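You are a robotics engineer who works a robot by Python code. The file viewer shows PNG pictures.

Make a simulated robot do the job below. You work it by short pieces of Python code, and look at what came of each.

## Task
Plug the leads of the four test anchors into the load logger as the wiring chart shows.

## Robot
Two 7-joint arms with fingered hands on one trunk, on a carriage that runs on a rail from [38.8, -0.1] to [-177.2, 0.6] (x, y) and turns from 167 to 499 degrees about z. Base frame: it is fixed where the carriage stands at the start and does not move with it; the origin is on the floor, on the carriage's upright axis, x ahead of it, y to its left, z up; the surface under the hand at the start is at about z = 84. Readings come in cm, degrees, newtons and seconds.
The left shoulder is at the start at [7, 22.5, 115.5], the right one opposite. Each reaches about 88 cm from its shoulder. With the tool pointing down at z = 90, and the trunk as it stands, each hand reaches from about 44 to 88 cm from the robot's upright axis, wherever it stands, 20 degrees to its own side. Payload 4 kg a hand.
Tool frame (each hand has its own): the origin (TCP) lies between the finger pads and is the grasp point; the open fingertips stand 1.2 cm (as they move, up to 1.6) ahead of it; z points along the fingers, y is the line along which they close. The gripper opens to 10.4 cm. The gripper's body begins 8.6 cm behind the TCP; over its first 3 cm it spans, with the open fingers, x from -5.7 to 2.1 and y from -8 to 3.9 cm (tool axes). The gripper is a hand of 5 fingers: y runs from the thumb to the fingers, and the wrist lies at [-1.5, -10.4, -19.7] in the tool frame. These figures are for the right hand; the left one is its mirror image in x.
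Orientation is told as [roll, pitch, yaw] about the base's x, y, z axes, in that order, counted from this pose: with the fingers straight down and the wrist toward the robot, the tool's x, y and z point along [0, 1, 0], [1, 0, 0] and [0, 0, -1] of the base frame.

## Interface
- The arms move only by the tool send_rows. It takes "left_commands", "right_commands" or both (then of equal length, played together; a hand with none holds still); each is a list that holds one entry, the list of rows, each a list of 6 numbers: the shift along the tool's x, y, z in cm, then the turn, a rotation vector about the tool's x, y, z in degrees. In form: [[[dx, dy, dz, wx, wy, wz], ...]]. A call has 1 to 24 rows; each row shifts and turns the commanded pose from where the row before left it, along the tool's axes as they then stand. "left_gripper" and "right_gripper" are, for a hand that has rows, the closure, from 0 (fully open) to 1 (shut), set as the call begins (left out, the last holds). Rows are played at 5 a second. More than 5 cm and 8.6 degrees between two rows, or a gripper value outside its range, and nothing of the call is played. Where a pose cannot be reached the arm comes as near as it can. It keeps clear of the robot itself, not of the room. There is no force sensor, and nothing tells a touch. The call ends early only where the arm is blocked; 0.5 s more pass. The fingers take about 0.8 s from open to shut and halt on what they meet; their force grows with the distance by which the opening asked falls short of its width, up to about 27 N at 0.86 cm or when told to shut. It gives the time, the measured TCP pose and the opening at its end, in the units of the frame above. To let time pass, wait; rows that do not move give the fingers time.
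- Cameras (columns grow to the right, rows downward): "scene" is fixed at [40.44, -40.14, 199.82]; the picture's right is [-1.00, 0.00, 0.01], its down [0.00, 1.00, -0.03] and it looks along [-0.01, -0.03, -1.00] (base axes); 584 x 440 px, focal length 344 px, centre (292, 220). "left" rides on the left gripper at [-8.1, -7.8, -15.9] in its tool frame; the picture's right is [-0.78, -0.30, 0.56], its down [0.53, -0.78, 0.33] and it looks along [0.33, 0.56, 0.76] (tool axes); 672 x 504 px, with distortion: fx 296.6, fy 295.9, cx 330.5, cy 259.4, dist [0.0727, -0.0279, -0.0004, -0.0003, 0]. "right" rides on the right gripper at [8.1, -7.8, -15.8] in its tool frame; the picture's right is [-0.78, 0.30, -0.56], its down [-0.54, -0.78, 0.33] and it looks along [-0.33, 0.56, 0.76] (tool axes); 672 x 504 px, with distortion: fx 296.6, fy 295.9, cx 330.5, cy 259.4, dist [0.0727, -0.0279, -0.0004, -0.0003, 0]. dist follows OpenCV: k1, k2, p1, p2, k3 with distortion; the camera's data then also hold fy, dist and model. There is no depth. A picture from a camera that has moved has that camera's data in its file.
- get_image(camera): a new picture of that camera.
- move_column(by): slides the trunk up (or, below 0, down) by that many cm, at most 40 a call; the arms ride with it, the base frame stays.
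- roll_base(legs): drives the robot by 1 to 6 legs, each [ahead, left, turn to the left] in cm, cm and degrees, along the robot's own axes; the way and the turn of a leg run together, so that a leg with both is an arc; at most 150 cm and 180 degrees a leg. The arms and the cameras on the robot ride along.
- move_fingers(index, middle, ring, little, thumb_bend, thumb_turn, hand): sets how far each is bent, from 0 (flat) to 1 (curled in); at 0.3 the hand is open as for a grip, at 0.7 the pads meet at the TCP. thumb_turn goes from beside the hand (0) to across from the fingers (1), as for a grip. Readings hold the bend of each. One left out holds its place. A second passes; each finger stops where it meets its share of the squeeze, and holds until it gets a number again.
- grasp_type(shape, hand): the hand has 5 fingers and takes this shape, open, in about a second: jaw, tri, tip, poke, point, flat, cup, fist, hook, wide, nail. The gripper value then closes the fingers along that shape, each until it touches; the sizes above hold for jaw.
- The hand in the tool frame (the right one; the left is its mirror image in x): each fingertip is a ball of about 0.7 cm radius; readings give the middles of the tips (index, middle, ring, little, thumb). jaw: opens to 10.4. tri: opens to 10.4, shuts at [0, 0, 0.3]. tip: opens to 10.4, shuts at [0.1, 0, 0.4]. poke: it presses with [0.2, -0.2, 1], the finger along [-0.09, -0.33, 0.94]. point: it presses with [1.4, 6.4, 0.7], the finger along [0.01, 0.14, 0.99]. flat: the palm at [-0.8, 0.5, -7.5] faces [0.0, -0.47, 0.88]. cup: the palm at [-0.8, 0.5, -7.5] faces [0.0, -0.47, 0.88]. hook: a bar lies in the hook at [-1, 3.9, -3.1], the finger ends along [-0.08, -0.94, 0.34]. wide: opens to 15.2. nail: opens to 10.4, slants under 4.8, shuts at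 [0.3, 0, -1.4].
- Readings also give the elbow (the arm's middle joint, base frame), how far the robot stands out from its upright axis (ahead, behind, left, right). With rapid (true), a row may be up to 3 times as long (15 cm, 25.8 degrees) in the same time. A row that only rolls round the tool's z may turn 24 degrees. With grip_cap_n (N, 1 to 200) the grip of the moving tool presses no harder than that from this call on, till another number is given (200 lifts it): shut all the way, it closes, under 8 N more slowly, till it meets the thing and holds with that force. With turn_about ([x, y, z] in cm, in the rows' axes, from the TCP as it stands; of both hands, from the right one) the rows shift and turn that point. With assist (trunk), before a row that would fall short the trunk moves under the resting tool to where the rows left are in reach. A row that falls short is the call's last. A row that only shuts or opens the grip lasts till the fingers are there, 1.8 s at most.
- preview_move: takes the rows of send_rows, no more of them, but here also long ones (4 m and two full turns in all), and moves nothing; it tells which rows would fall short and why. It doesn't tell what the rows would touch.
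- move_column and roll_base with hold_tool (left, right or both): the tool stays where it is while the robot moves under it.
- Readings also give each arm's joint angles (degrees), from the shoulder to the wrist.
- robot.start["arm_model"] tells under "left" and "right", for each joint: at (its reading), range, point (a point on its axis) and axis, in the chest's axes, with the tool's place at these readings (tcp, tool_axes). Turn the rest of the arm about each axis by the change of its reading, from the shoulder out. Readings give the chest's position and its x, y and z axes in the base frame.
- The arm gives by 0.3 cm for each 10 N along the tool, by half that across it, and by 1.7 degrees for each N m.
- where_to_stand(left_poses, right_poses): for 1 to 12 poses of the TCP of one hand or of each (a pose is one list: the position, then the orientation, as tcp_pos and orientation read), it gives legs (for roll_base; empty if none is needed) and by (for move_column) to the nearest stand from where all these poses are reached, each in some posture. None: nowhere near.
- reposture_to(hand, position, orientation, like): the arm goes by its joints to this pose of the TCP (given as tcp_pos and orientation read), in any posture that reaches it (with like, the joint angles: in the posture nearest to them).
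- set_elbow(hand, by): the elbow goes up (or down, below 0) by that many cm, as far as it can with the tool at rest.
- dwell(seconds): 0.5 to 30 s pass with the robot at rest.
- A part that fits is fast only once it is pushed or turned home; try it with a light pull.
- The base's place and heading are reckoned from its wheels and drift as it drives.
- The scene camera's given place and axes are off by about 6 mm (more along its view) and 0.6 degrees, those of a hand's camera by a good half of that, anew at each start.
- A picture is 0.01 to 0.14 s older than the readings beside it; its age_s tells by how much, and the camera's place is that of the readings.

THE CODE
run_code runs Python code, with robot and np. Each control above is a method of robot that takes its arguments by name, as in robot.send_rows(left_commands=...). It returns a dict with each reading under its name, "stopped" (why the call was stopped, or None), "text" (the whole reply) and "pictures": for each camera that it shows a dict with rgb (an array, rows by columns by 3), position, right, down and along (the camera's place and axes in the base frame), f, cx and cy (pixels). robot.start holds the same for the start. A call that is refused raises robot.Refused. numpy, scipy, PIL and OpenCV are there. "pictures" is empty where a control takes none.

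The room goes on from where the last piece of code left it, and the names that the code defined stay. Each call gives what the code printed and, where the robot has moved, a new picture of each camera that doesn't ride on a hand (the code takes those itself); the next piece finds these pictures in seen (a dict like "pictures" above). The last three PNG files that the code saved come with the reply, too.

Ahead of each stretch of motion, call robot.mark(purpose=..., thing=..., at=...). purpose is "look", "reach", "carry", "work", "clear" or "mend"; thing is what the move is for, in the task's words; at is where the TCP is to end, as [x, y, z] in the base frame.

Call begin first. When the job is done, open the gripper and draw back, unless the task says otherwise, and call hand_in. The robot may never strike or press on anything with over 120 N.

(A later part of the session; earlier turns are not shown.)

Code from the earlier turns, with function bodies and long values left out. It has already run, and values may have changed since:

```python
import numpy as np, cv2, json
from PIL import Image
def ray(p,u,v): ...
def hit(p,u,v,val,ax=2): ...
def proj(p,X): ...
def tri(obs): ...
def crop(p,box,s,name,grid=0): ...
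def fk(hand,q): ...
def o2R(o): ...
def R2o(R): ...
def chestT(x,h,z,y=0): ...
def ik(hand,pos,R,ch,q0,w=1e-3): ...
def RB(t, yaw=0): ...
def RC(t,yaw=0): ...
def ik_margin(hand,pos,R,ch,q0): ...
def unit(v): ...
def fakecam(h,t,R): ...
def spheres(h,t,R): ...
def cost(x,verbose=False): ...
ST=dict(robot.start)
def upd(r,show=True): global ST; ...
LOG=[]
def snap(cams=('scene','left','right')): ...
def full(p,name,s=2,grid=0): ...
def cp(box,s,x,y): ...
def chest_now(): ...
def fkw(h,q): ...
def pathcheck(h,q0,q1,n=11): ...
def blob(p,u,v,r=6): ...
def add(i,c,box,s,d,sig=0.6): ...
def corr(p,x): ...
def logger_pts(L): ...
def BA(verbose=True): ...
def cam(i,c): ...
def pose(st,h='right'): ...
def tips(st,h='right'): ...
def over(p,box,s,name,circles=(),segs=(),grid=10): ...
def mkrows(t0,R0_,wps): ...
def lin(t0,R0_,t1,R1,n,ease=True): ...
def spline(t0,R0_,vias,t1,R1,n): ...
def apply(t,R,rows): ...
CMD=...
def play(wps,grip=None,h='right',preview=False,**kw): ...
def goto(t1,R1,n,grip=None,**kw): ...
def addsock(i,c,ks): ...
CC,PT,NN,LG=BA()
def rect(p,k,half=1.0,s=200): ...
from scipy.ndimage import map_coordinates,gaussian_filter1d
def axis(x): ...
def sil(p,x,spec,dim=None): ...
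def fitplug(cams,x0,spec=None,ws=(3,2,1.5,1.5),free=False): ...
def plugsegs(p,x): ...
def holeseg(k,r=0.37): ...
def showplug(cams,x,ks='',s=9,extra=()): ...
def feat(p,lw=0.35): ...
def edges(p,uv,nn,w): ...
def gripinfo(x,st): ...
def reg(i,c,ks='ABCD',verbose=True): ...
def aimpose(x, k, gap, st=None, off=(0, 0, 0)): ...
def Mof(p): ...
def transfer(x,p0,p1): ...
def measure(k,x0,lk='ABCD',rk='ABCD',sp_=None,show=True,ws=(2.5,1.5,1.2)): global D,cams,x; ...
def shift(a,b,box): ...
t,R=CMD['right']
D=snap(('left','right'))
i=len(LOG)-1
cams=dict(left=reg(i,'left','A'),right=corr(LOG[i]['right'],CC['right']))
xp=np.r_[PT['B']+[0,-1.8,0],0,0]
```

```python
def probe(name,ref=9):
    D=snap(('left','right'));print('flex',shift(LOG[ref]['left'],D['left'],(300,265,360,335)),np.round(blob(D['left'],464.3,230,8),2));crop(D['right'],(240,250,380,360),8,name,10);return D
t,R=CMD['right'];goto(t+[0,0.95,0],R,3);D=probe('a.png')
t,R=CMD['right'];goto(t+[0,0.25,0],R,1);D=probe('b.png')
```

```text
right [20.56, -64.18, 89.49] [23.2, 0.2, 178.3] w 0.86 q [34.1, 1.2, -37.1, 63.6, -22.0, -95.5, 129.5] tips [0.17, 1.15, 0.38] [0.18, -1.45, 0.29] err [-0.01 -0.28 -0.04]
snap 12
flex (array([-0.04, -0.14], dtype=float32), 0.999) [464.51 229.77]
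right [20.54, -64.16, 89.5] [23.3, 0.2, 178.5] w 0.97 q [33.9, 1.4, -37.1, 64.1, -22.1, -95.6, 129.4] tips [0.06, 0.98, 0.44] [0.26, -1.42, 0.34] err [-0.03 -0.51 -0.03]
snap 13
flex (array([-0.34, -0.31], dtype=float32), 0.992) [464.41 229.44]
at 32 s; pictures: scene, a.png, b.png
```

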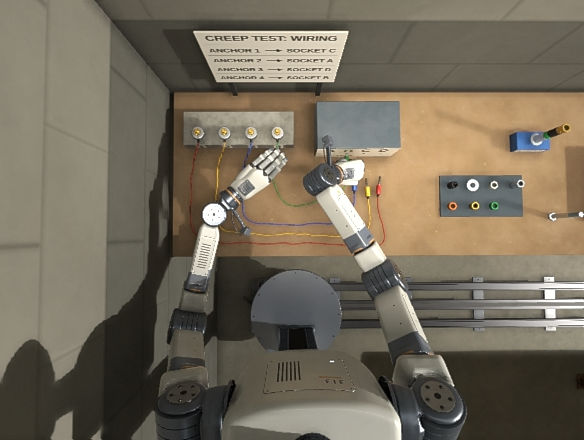

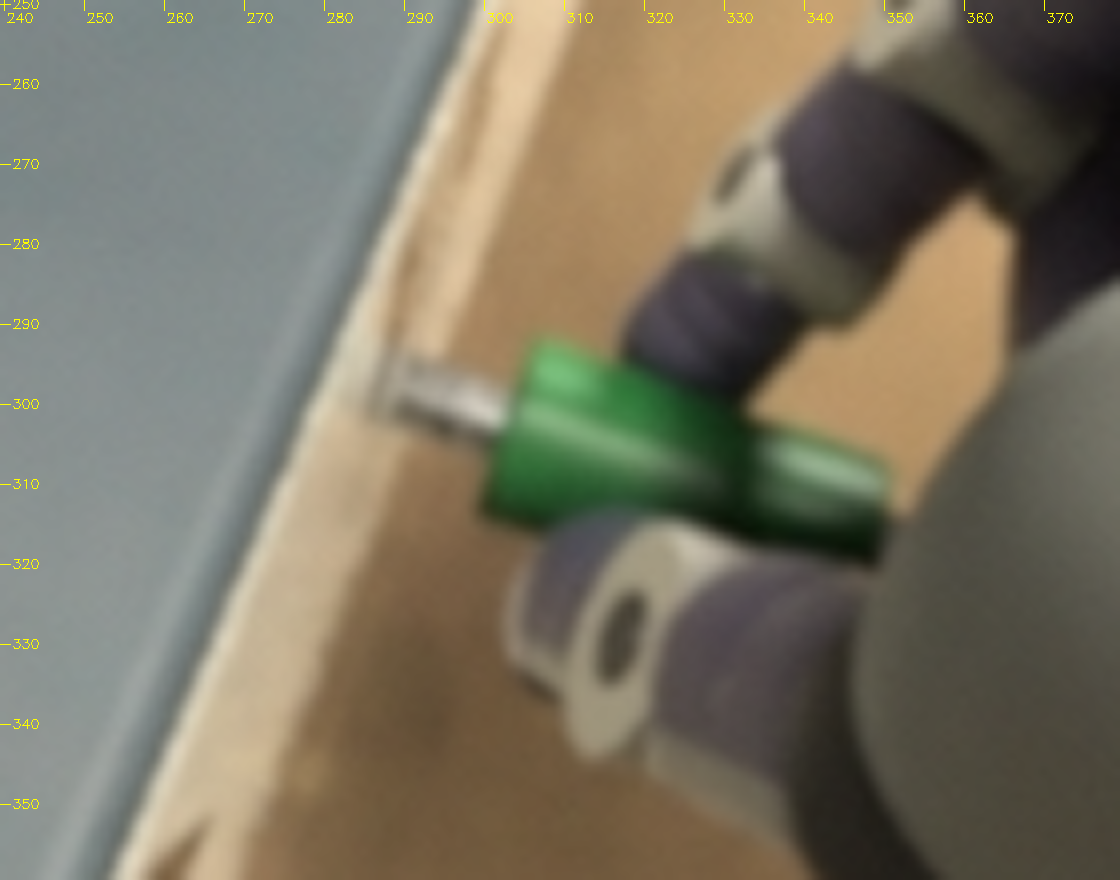

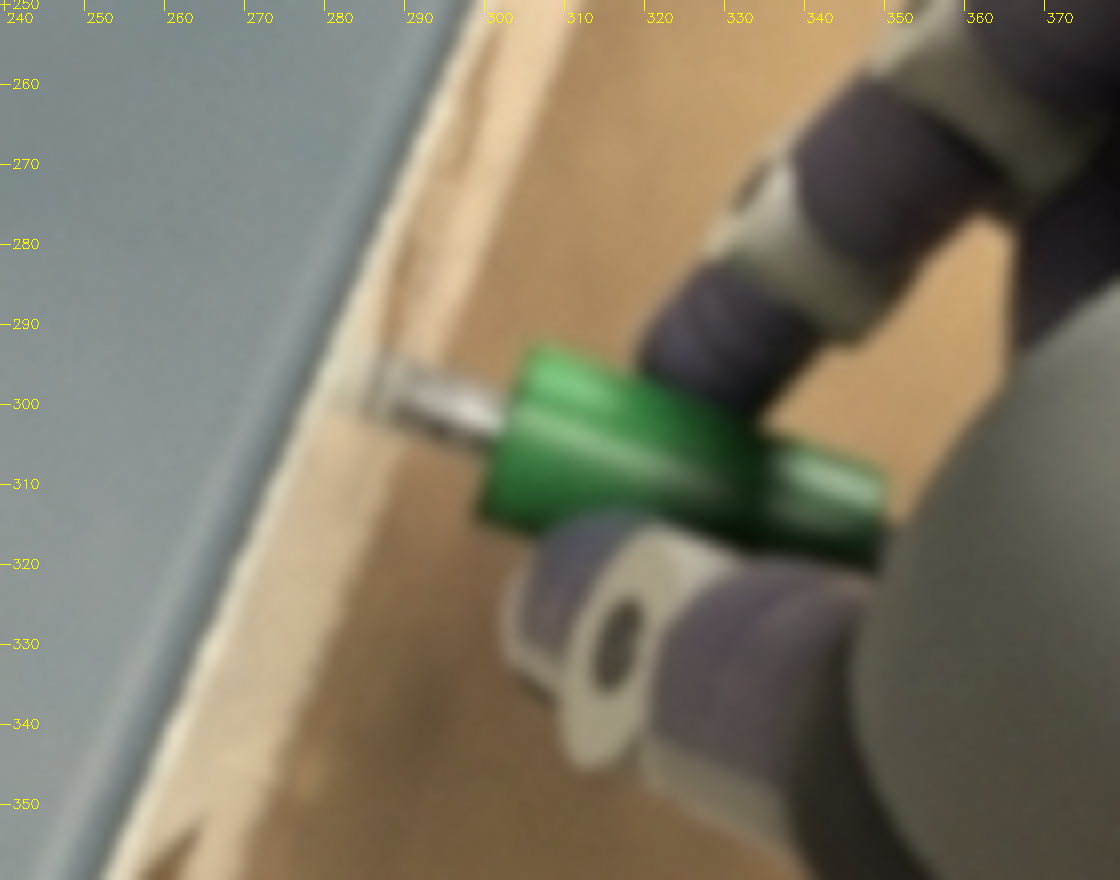

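```python
def lineint(p,a,b,n=400):
    pts=np.linspace(a,b,n);im=p['rgb'].astype(float);return pts,np.stack([map_coordinates(im[...,c],[pts[:,1],pts[:,0]],order=1) for c in range(3)],1)
def depthL(i,k,lk):
    # depth from the body's rear end, seen by the left camera
    p=reg(i,'left',lk,False);ss=np.linspace(2.5,5.5,301);out=[]
    n=unit(np.cross([0,1,0],p['position']-PT[k]));n=n*np.sign(n[2])
    for o in(0.55,-0.55):
        uv=proj(p,PT[k]+np.outer(ss,[0,1,0])+o*n);im=p['rgb'].astype(float).mean(2);g=map_coordinates(im,[uv[:,1],uv[:,0]],order=1)
        gg=gaussian_filter1d(g,6,order=1);j=100+np.argmax(gg[100:]);out.append(ss[j])
    return np.round(out,2)
for j in(10,11,12,13): print(j,depthL(j,'B','A'))
ims=[]
for j in(10,11,12,13):
    crop(LOG[j]['left'],(460,155,530,215),9,'t.png',10);ims.append(np.array(Image.open('t.png')))
Image.fromarray(np.vstack([np.hstack(ims[:2]),np.hstack(ims[2:])])).save('a.png')
import os;os.remove('t.png')
```

```text
10 [4.49 4.47]
11 [4.48 4.41]
12 [4.31 4.27]
13 [4.24 4.23]
at 32 s; pictures: a.png
```

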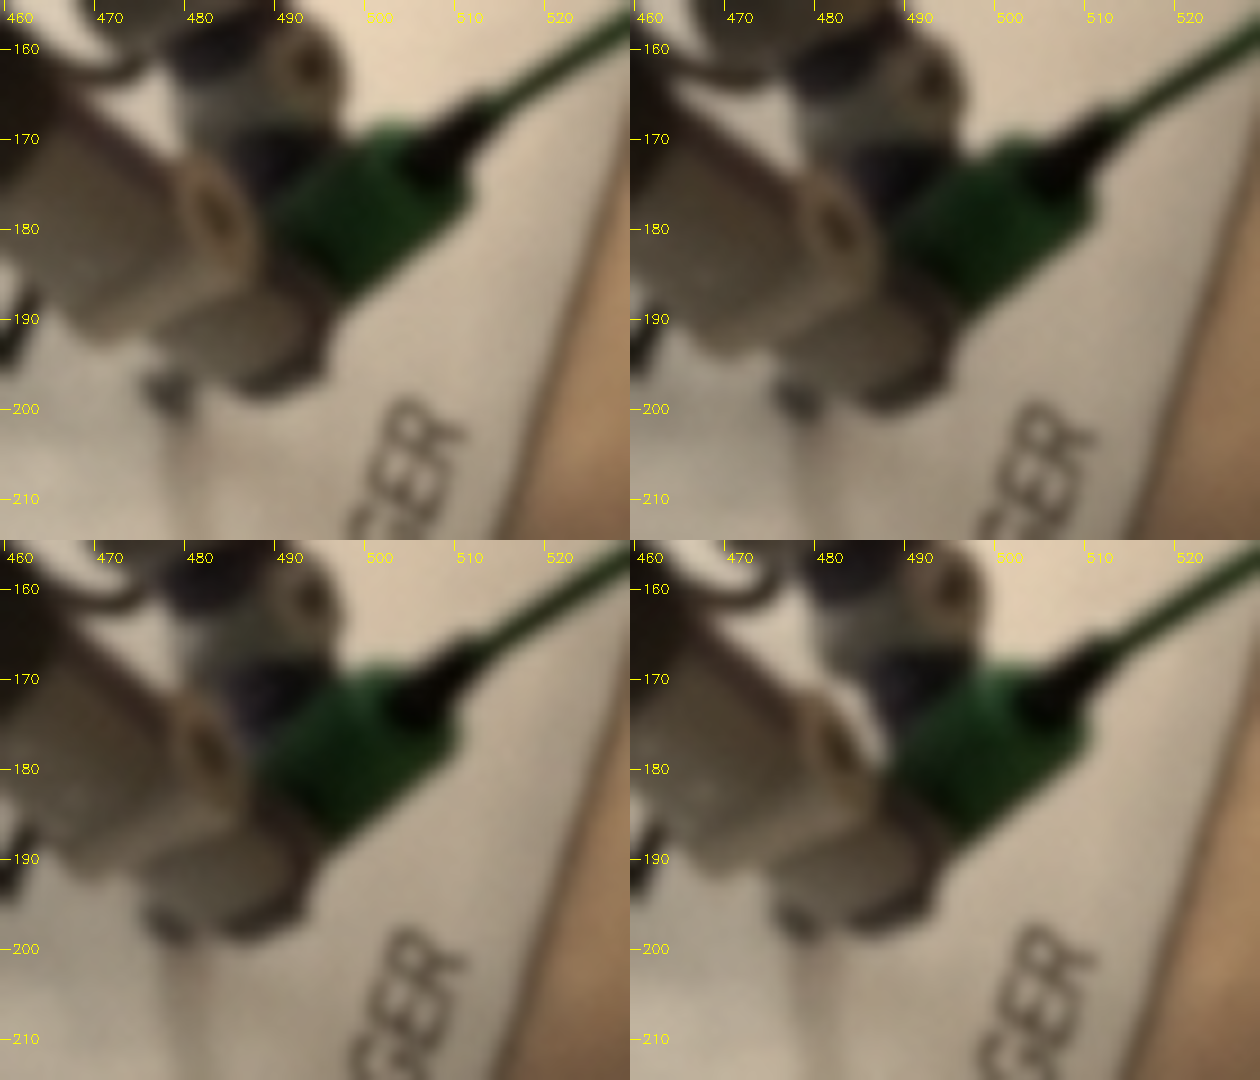

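```python
t4,R4=pose(LOG[4]['st']);c4=dict(left=reg(4,'left','C',False),right=reg(4,'right',verbose=False))
def tool2w(pts,t,R): return t+np.array(pts)@R.T
guess=[([0,2.2,.47],.7),([0.15,3.5,-1.0],.8),([0.35,4.6,-3.2],.9),([0.07,-2.28,.33],.8),([0.1,-3.1,-1.6],.95)]
cs=[(tool2w(g,t4,R4),r) for g,r in guess]
over(c4['left'],(480,80,640,230),7,'a.png',cs);over(c4['right'],(280,210,420,390),7,'b.png',cs)
```

```text
at 32 s; pictures: a.png, b.png
```

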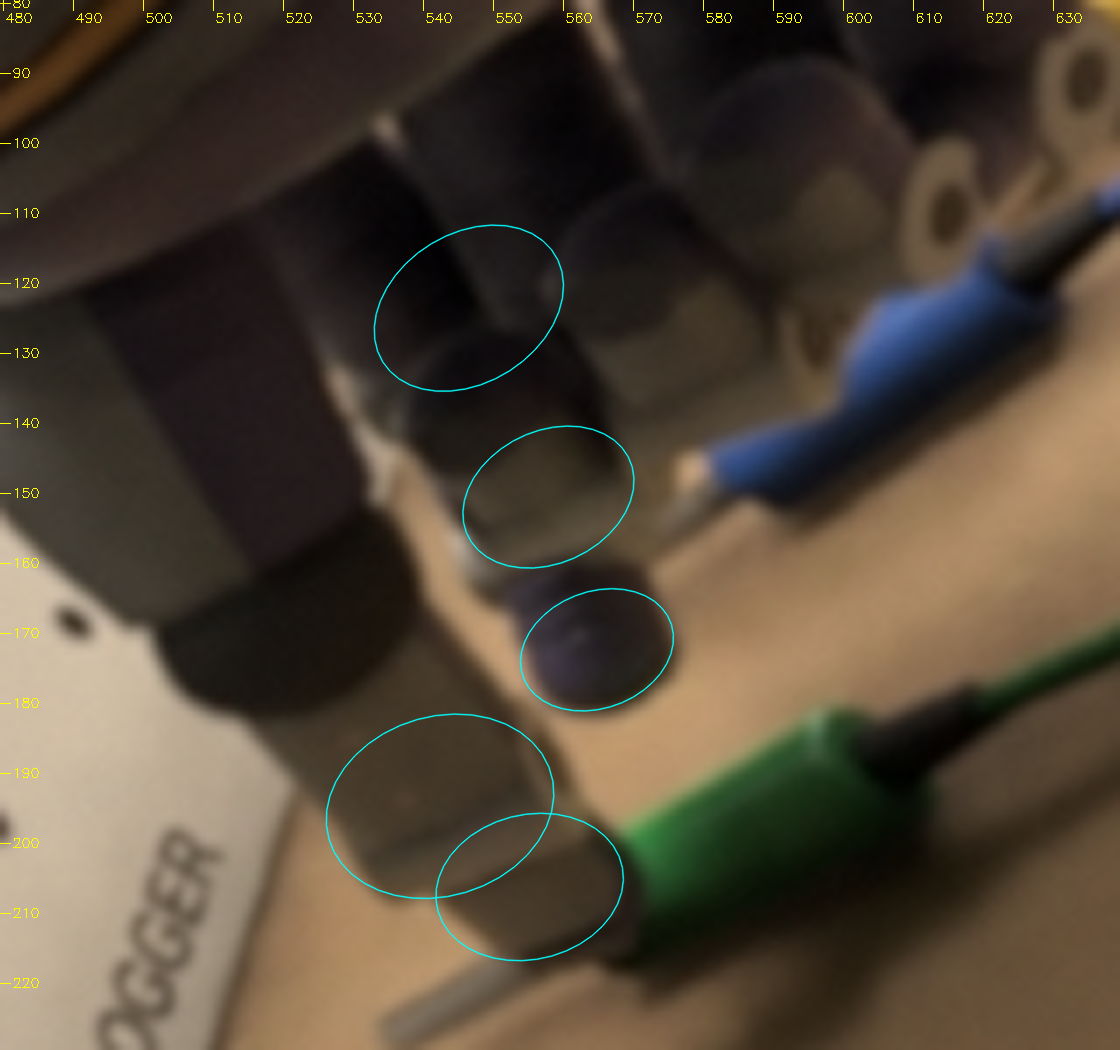

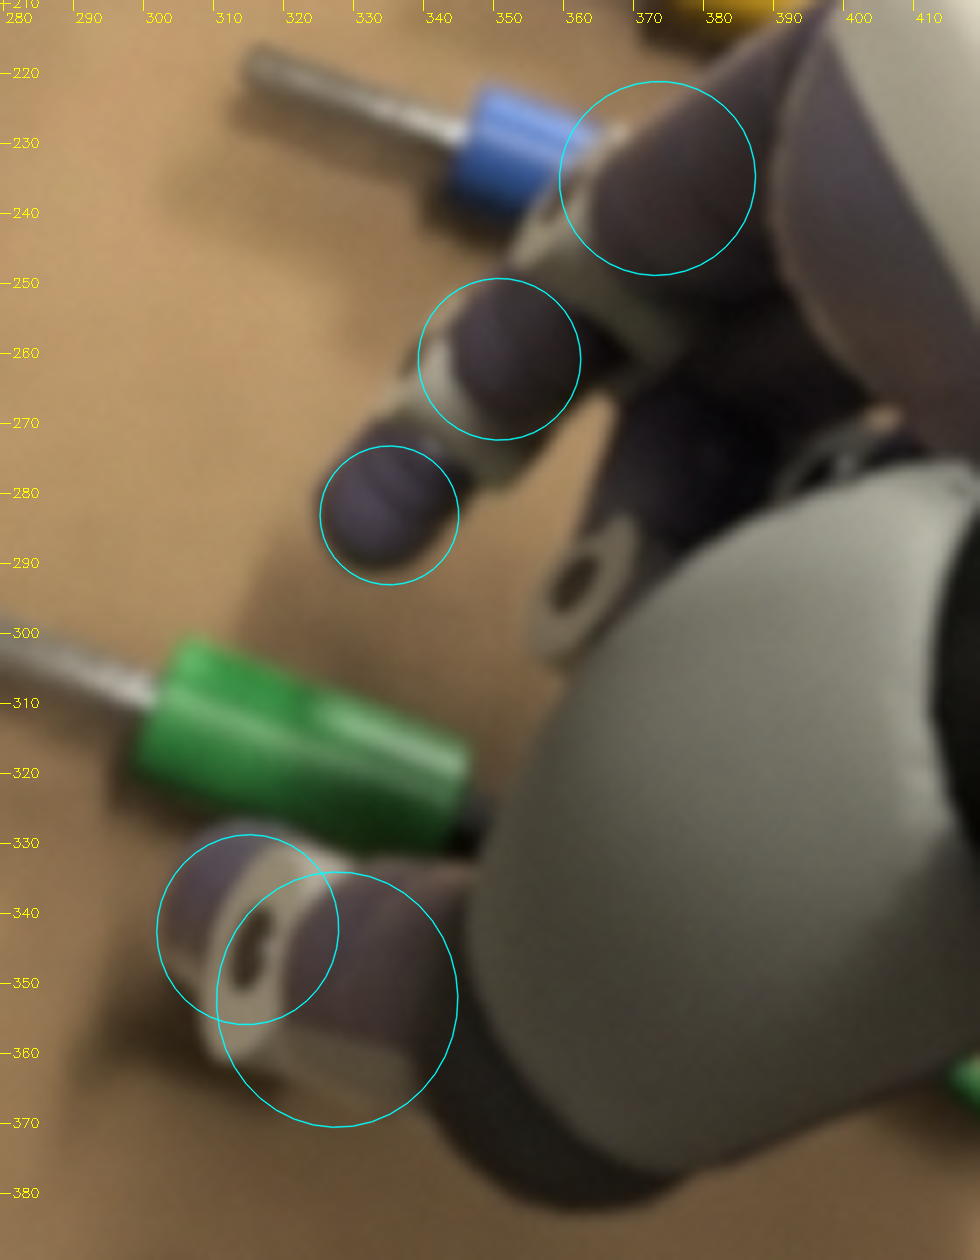

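```python
robot.mark(purpose='clear',thing='plug of anchor 4 (green lead)',at=[20.5,-63.4,92.5])
t,R=CMD['right'];t=t+[0,-0.35,0];play([(t,R),(t,R)],grip=0.70)
play(lin(t,R,t+[0,0.6,3.0],R,3))
D=snap(('left','right'));crop(D['left'],(440,130,560,240),8,'c.png',10)
robot.mark(purpose='reach',thing='plug of anchor 2 (yellow lead)',at=[13.25,-54.7,85.15])
t,R=CMD['right'];play(spline(t,R,[[17,-59.5,93.0],[13.8,-55.5,90.5]],np.array([13.25,-54.7,87.2]),RB(25,5),10),grip=0.75)
D=snap(('left','right'));i=len(LOG)-1;T=tips(ST);cams=dict(left=reg(i,'left','A'),right=reg(i,'right','ACD'))
xp=np.r_[13.47,-59.28,84.65,5,0]
over(cams['right'],(220,210,400,390),7,'b.png',[(T[0],.7),(T[4],.7)],plugsegs(cams['right'],xp));full(D['right'],'a.png')
```

```text
right [20.5, -64.05, 89.53] [23.2, 0.0, 178.4] w 3.04 q [34.2, 1.1, -37.0, 63.4, -22.0, -95.4, 129.5] tips [-0.09, 2.3, 0.42] [0.04, -2.41, 0.24] err [-0.07 -0.05 -0.  ]
right [20.57, -63.42, 92.45] [23.2, 0.0, 178.4] w 3.17 q [33.7, 2.2, -36.3, 70.2, -22.2, -100.4, 126.6] tips [-0.09, 2.3, 0.42] [0.01, -2.37, 0.32] err [-0.   -0.02 -0.08]
snap 14
right [13.19, -54.67, 87.16] [24.8, 0.1, -174.9] w 2.47 q [15.5, 18.0, -36.6, 91.6, -20.1, -93.7, 126.3] tips [0.0, 1.99, 0.36] [-0.01, -2.12, 0.32] err [-0.06  0.03 -0.04]
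snap 15
left A -1.02 -1.46 con 154 | 
right C 1.54 -0.06 con 134 | right D 1.16 -0.46 con 147 |
at 37 s; pictures: scene, c.png, b.png, a.png
```

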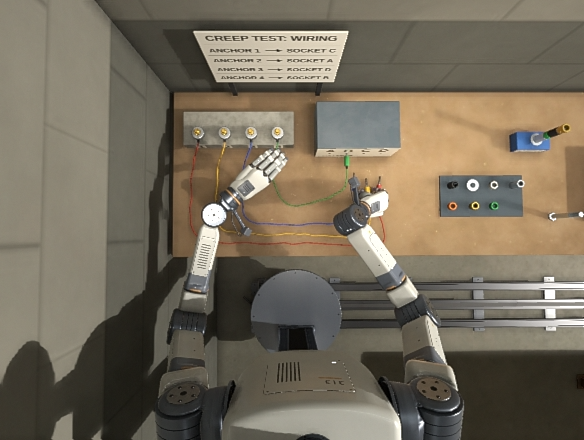

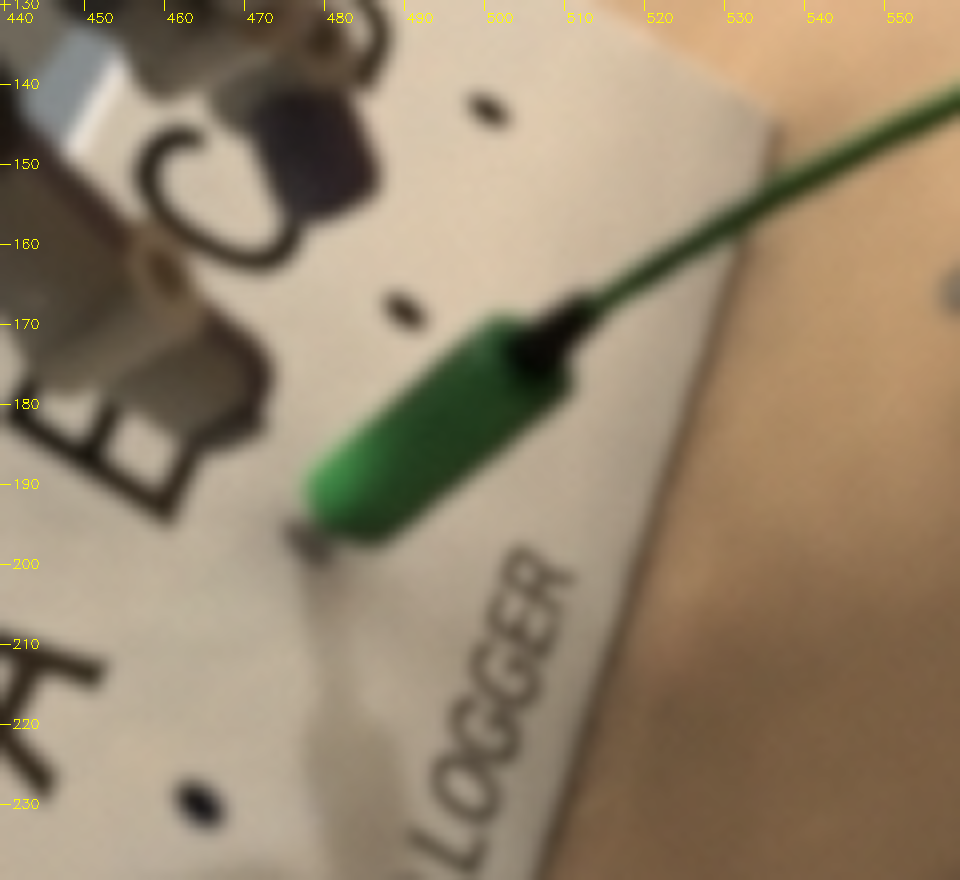

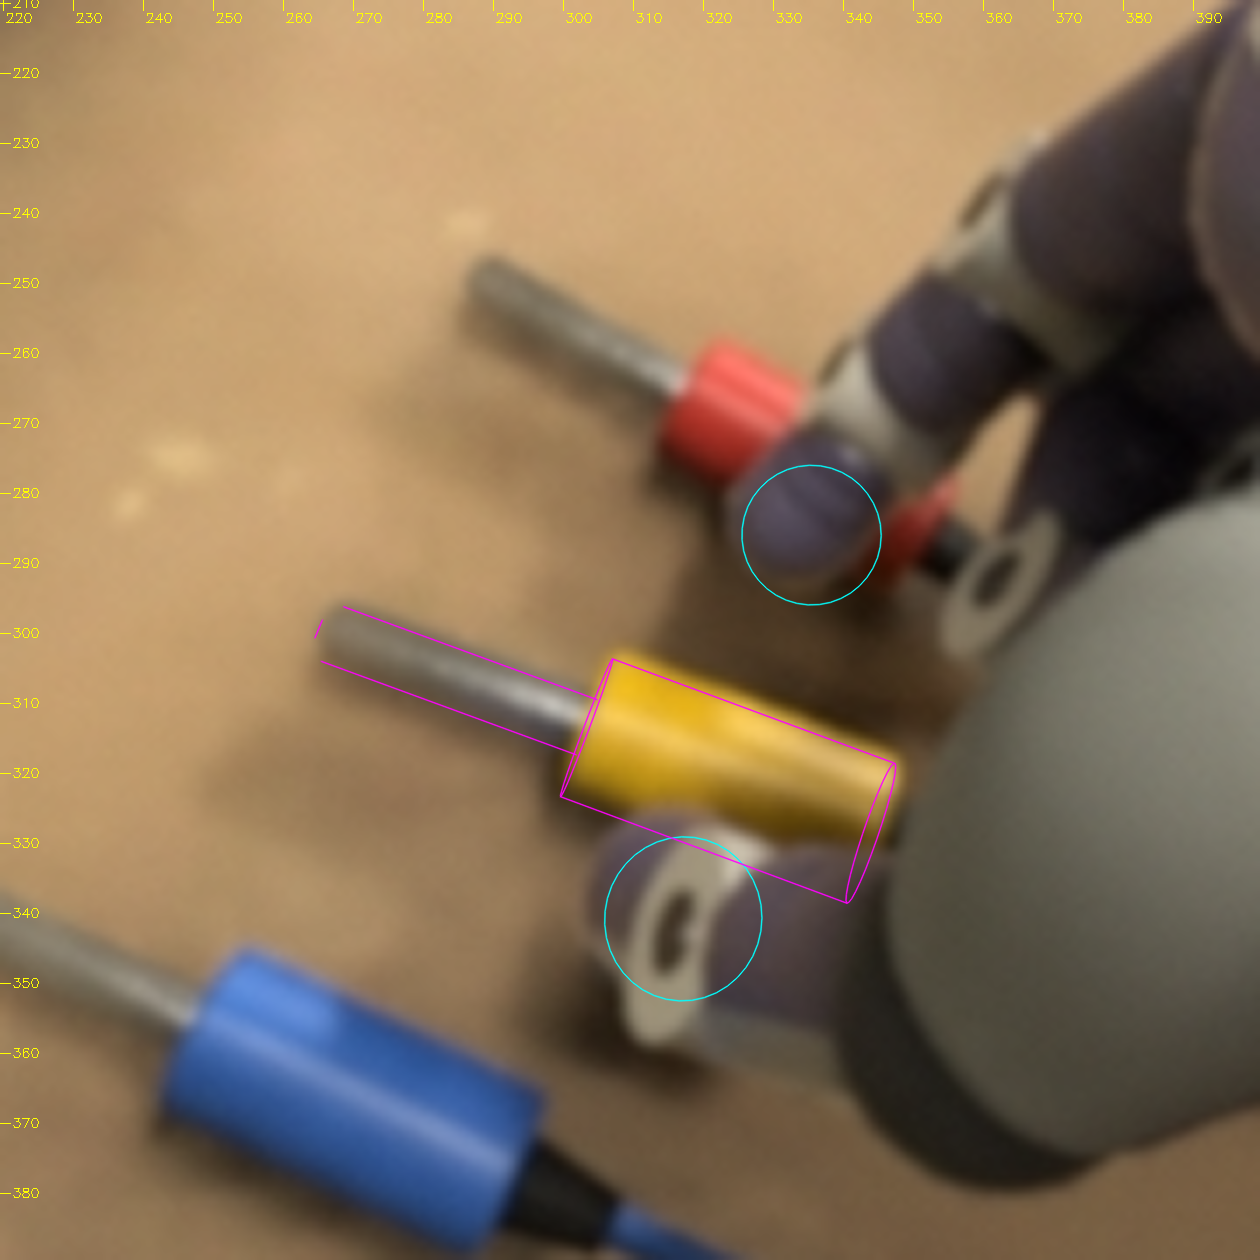

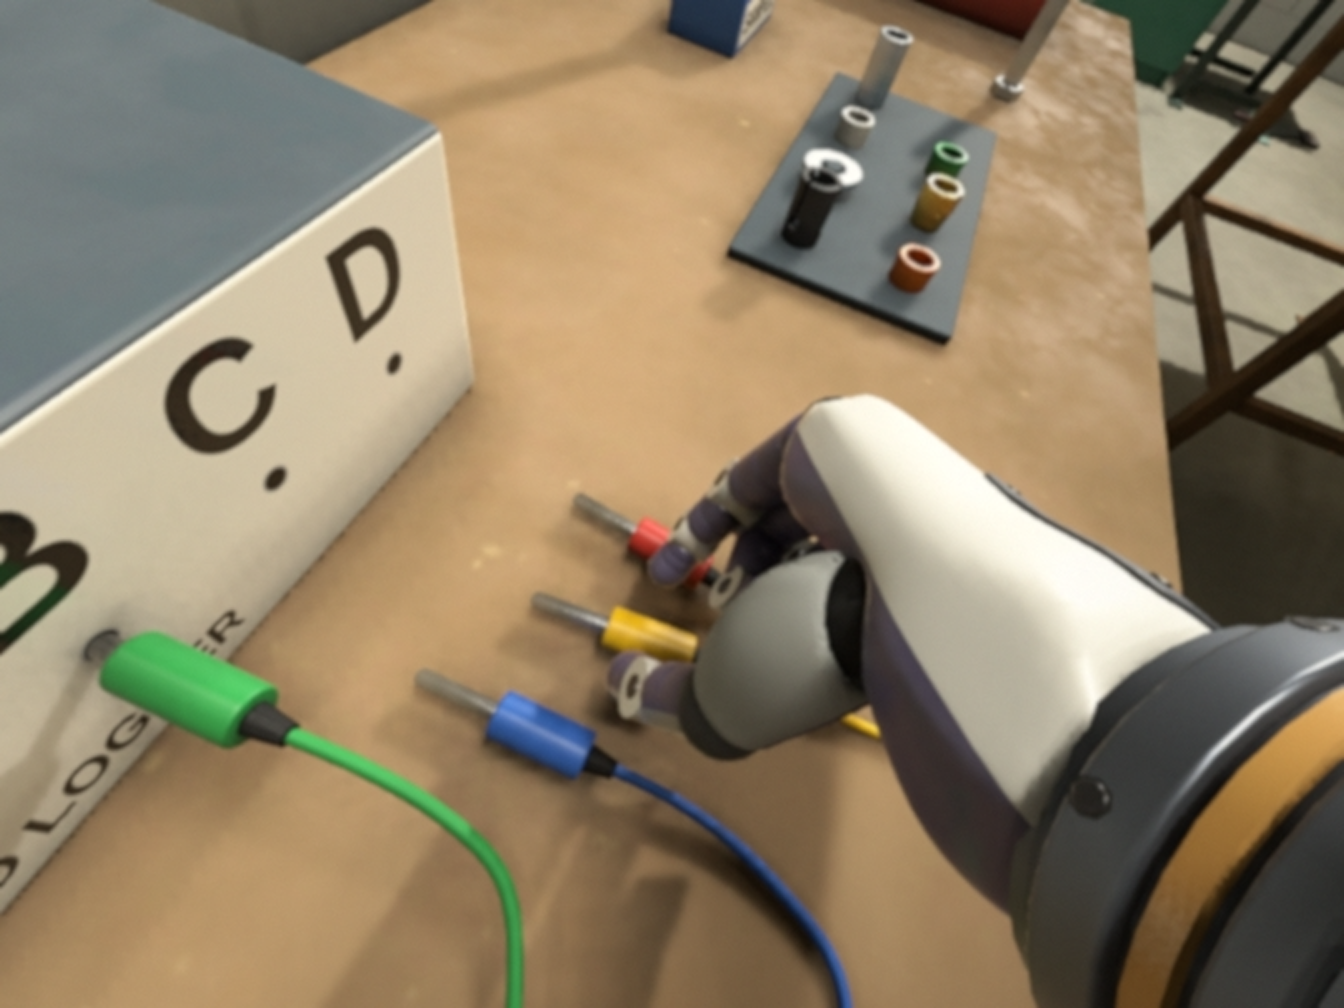

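```python
cg=dict(left=reg(14,'left','ACD'),right=cams['right'])
for c,nm,box in(('left','c.png',(460,155,530,215)),('right','a.png',(20,290,170,400))):
    over(cg[c],box,9,nm,(),plugsegs(cg[c],np.r_[PT['B']+[0,-2.0,0],0,0])+[holeseg('B')])
goto([13.45,-54.7,85.15],RB(25,5),4)
goto([13.45,-54.7,85.15],RB(25,5),1,grip=1.0,grip_cap_n=20)
D=snap(('left','right'));T=tips(ST);print(T[[0,4]])
crop(D['right'],(220,210,400,390),6,'b.png',10)
```

```text
left A -0.95 -1.47 con 144 | left C -0.71 -1.39 con 125 | left D -0.7 -1.29 con 118 | 
right [13.51, -54.69, 85.47] [24.9, 0.2, -174.8] w 2.47 q [15.1, 16.9, -36.9, 88.2, -21.1, -90.8, 127.8] tips [0.0, 1.99, 0.36] [0.0, -1.95, 0.26] err [0.06 0.01 0.32]
right [13.58, -54.77, 85.21] [25.0, 0.3, -174.7] w 0.95 q [15.1, 16.9, -36.9, 88.2, -21.1, -90.8, 127.9] tips [0.15, 1.11, 0.36] [0.15, -1.24, 0.25] err [ 0.13 -0.07  0.06]
snap 16
[[ 12.5  -55.16  84.94]
 [ 14.84 -54.9   85.05]]
at 39 s; pictures: scene, c.png, a.png, b.png
```

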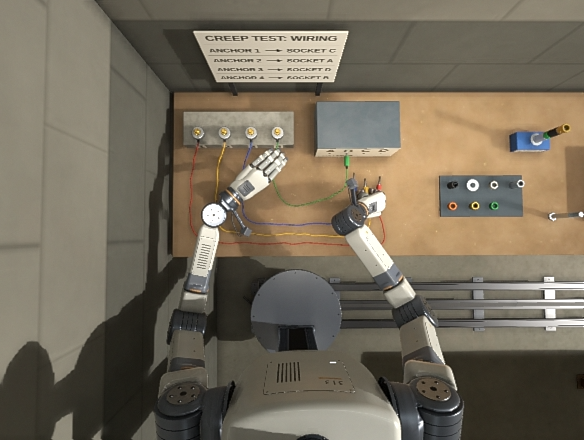

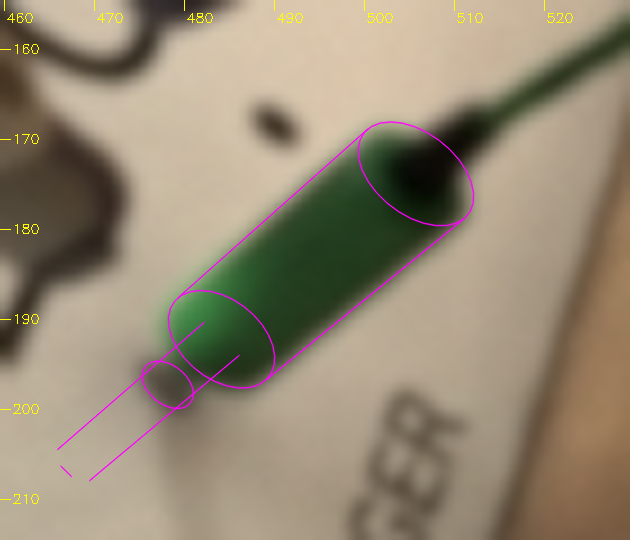

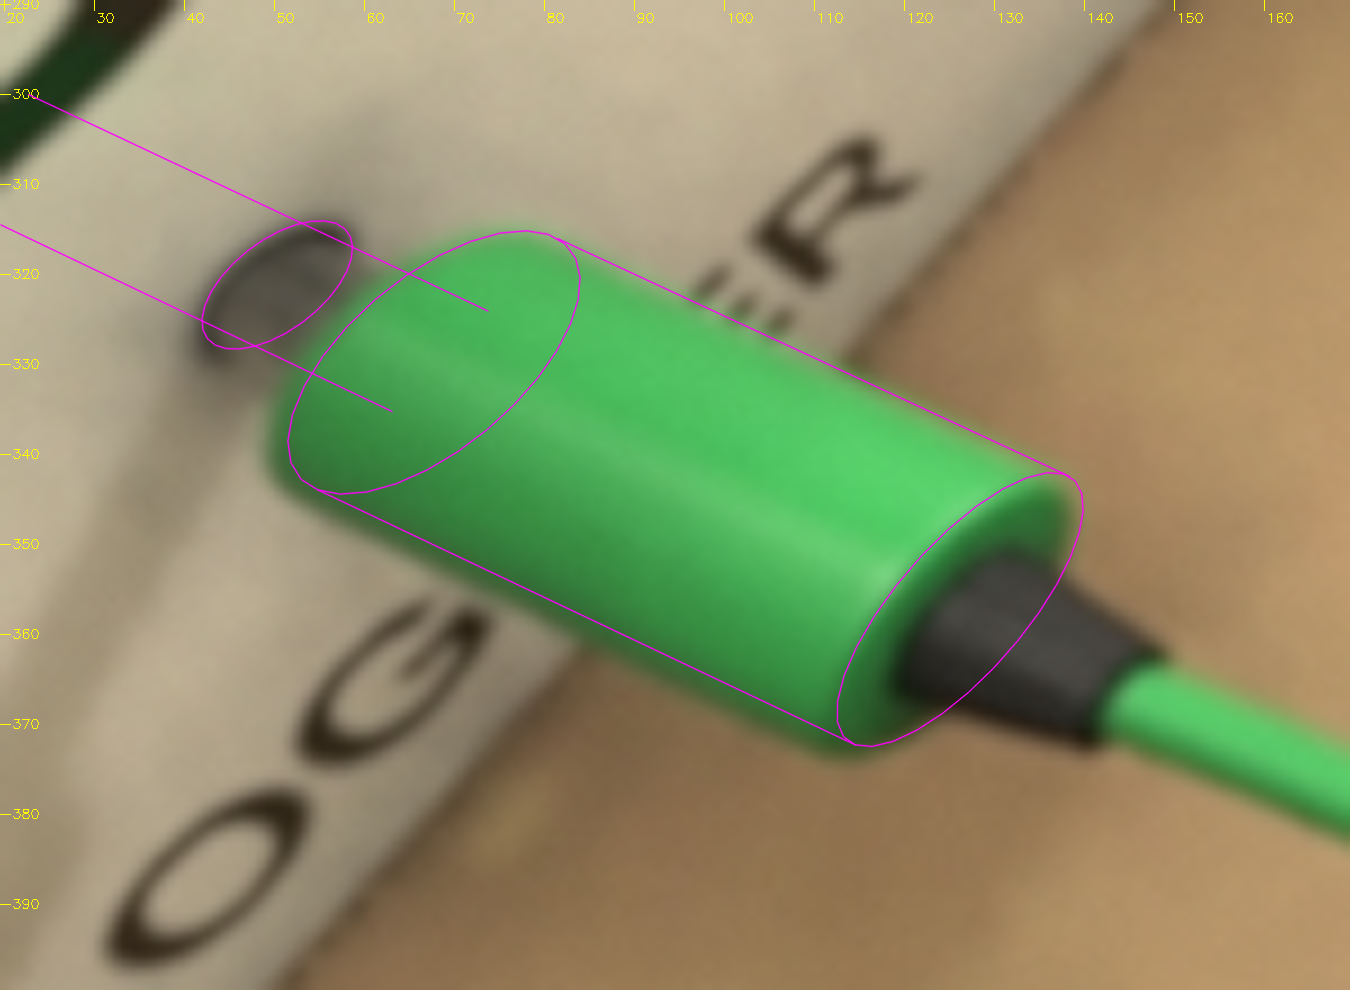

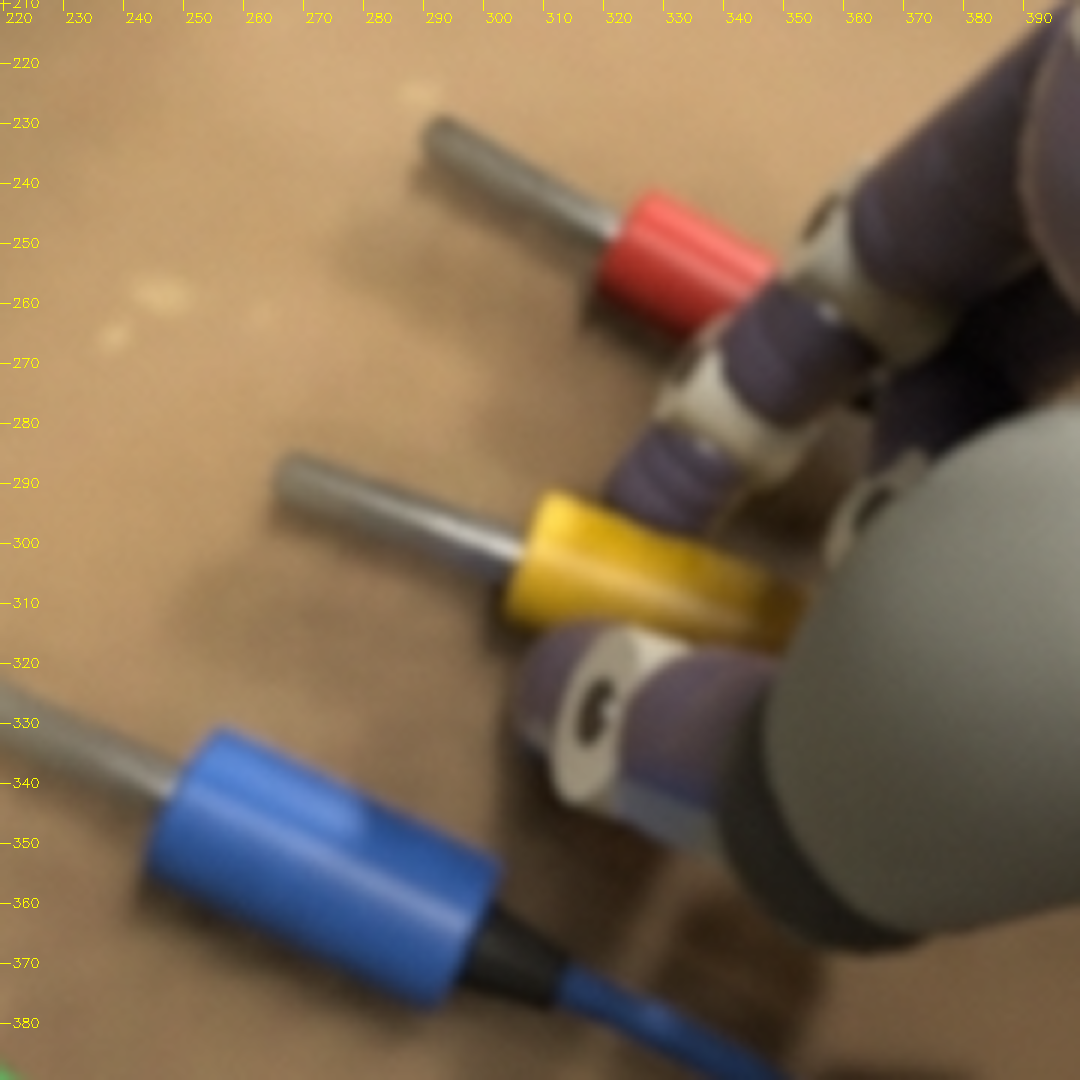

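```python
robot.mark(purpose='carry',thing='plug of anchor 2 (yellow lead) to socket A',at=[26.1,-60.7,89.45])
t,R=CMD['right'];w1=lin(t,R,t+[0,0,1.6],R,2,False)
wp=w1+spline(w1[-1][0],R,[[14.6,-54.8,90],[20.3,-55.6,92.0],[25.2,-58.2,90.8]],np.array([26.05,-60.65,89.45]),RB(24,-1),15)
play(wp,preview=True)
H=spheres('right',*wp[-1]);HL=spheres('left',*CMD['left']);print('clear',(np.linalg.norm(H[:,None,:3]-HL[None,:,:3],axis=2)-H[:,None,3]-HL[None,:,3]).min())
play(wp)
D=snap(('left','right'));i=len(LOG)-1;cams=dict(left=reg(i,'left','ACD'),right=reg(i,'right','ACD'))
xp=np.r_[PT['A']+[0,1.5,0],0,0];showplug(cams,xp,'A');full(D['right'],'c.png')
```

```text
every row is in reach
right fingertips at the last pose, as now bent (base frame): [[24.9, -60.9, 89.1], [26.4, -57.8, 94.0], [26.8, -55.9, 94.0], [26.9, -54.7, 94.1], [27.3, -60.9, 89.2]]
clear 3.5584812821123366
right [25.88, -60.67, 89.34] [24.0, 0.1, 178.9] w 0.96 q [32.3, -1.5, -43.1, 66.8, -22.1, -100.6, 134.6] tips [0.11, 1.28, 0.45] [0.17, -1.3, 0.35] err [-0.17 -0.02 -0.11]
snap 17
left A -0.93 -1.43 con 140 | left C 6.67 -3.51 con 31 | left D -5.23 -2.53 con 3 | 
right A 2.08 -1.35 con 65 | right C 2.05 -1.62 con 44 | right D 1.91 -1.35 con 29 |
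at 43 s; pictures: scene, a.png, b.png, c.png
```

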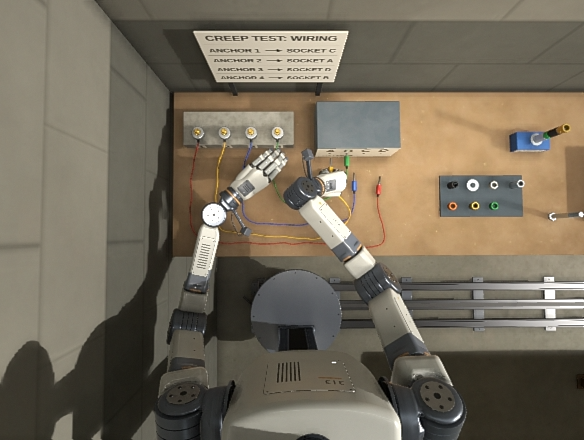

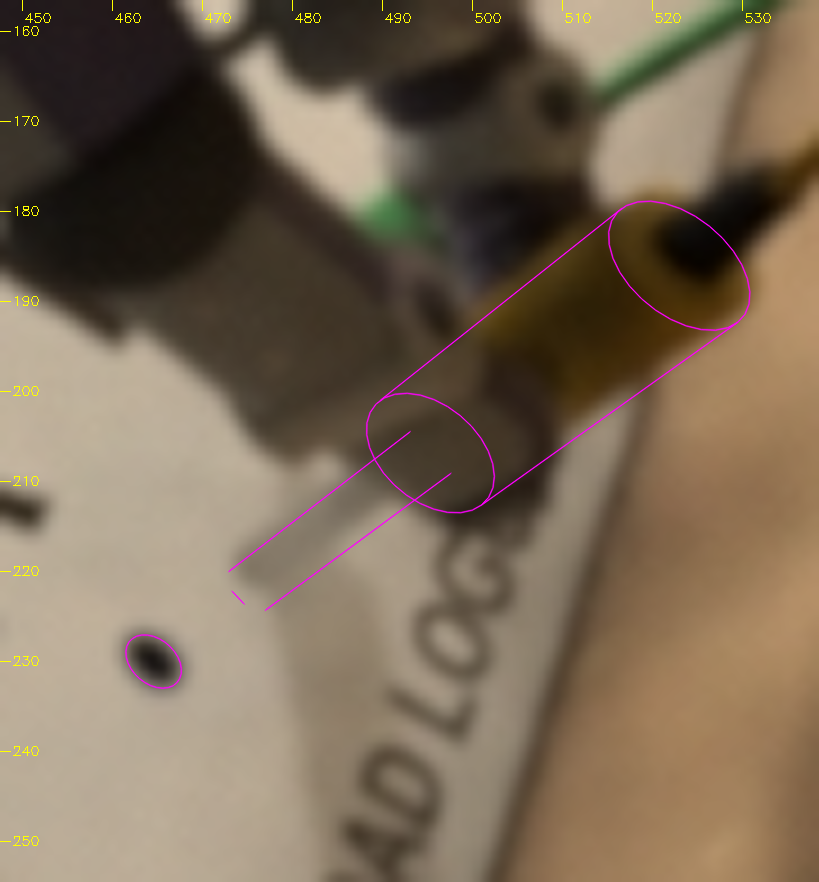

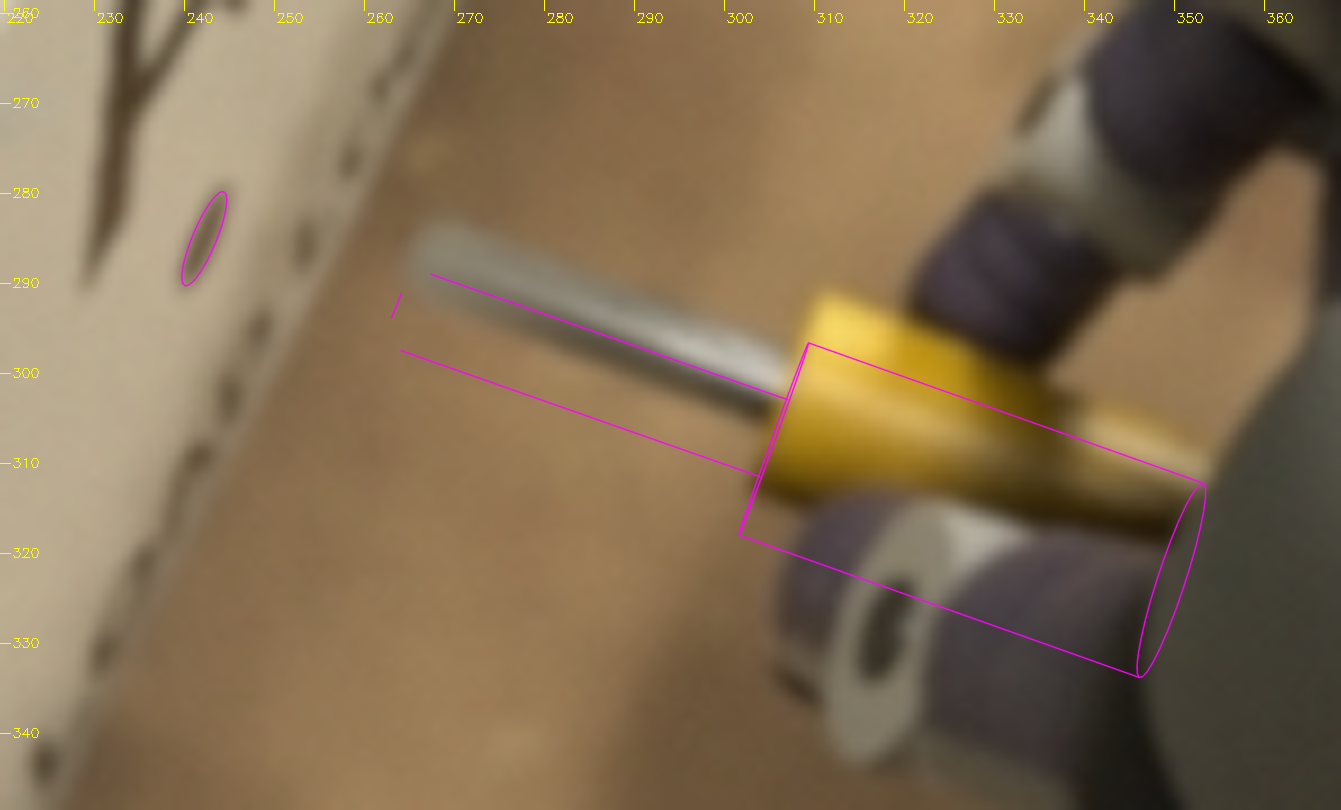

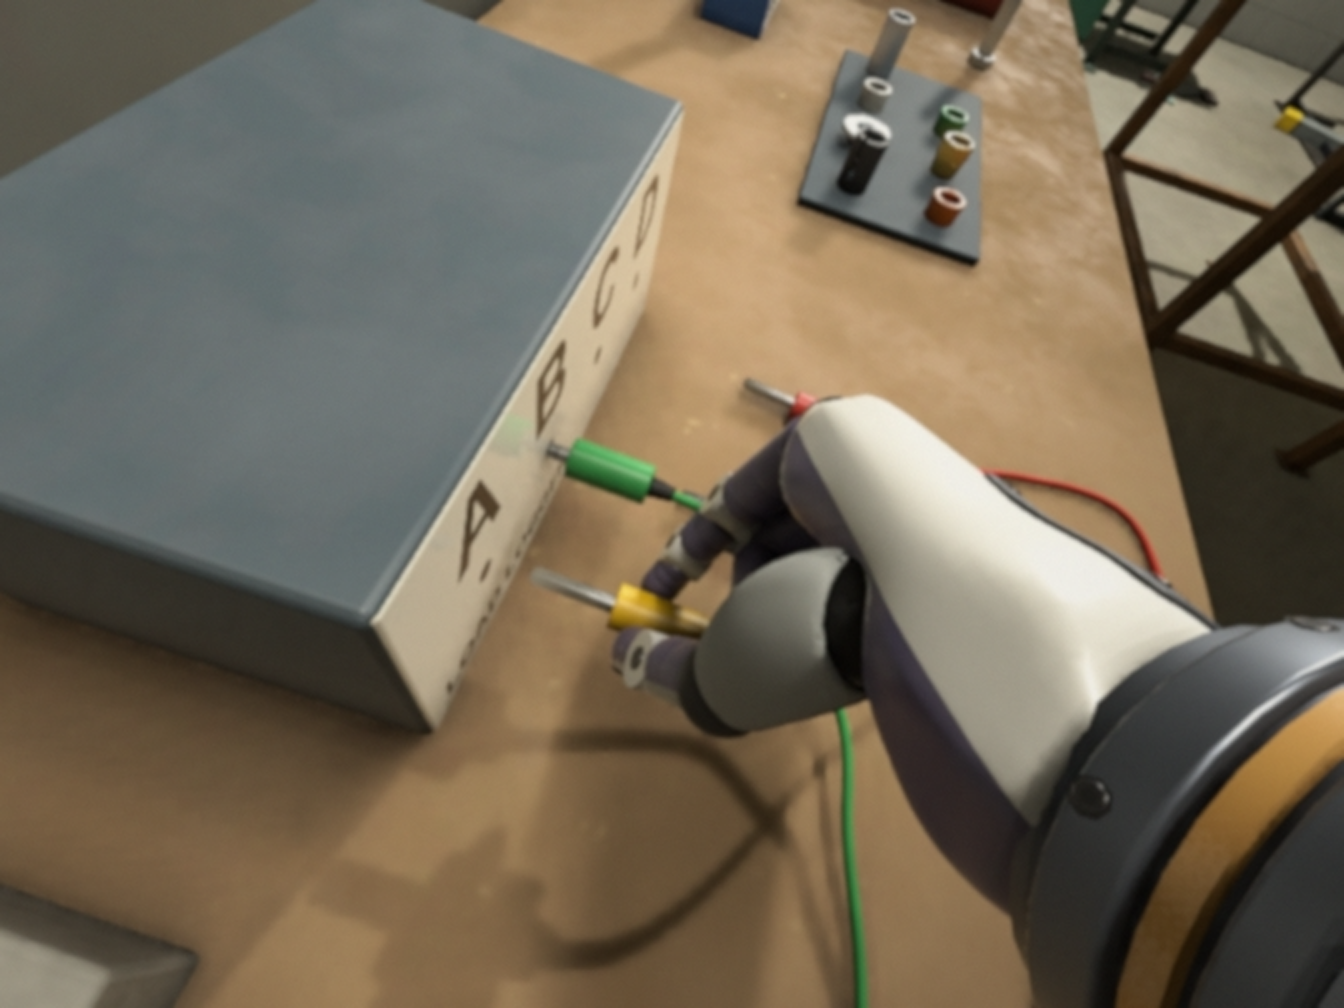

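```python
LEFT0=reg(3,'left','ABCD')
def leftcam(i,ks=''):
    p=dict(LEFT0);p['rgb']=LOG[i]['left']['rgb']
    s,cc=shift(LOG[3]['left'],LOG[i]['left'],(300,265,360,335));print('left shift',s,cc,end=' ')
    for k in ks:
        u,v=proj(p,PT[k])[0];u2,v2=blob(p,u,v,7);print(k,round(u2-u,2),round(v2-v,2),end=' ')
    print();return p
cams['left']=leftcam(17,'A')
x,E=fitplug(cams,[*(PT['A']+[-0.4,1.5,0.0]),0,0]);showplug(cams,x,'A');gripinfo(x,ST);print(x[:3]-PT['A'])
```

```text
left A -0.29 0.14 con 153 | left B -0.34 0.16 con 147 | left C -0.29 0.18 con 130 | left D -0.42 0.26 con 130 | 
left shift [ 0.02 -0.05] 1.0 A 0.14 -0.23 
plug [ 25.69 -65.31  88.76   0.01   0.88   0.28   0.3 ] rms 0.31
along 4.38 offset [-1.09  0.    0.28]
along 4.32 offset [1.49 0.01 0.4 ]
[-0.44  1.44 -0.02]
at 43 s; pictures: a.png, b.png
```

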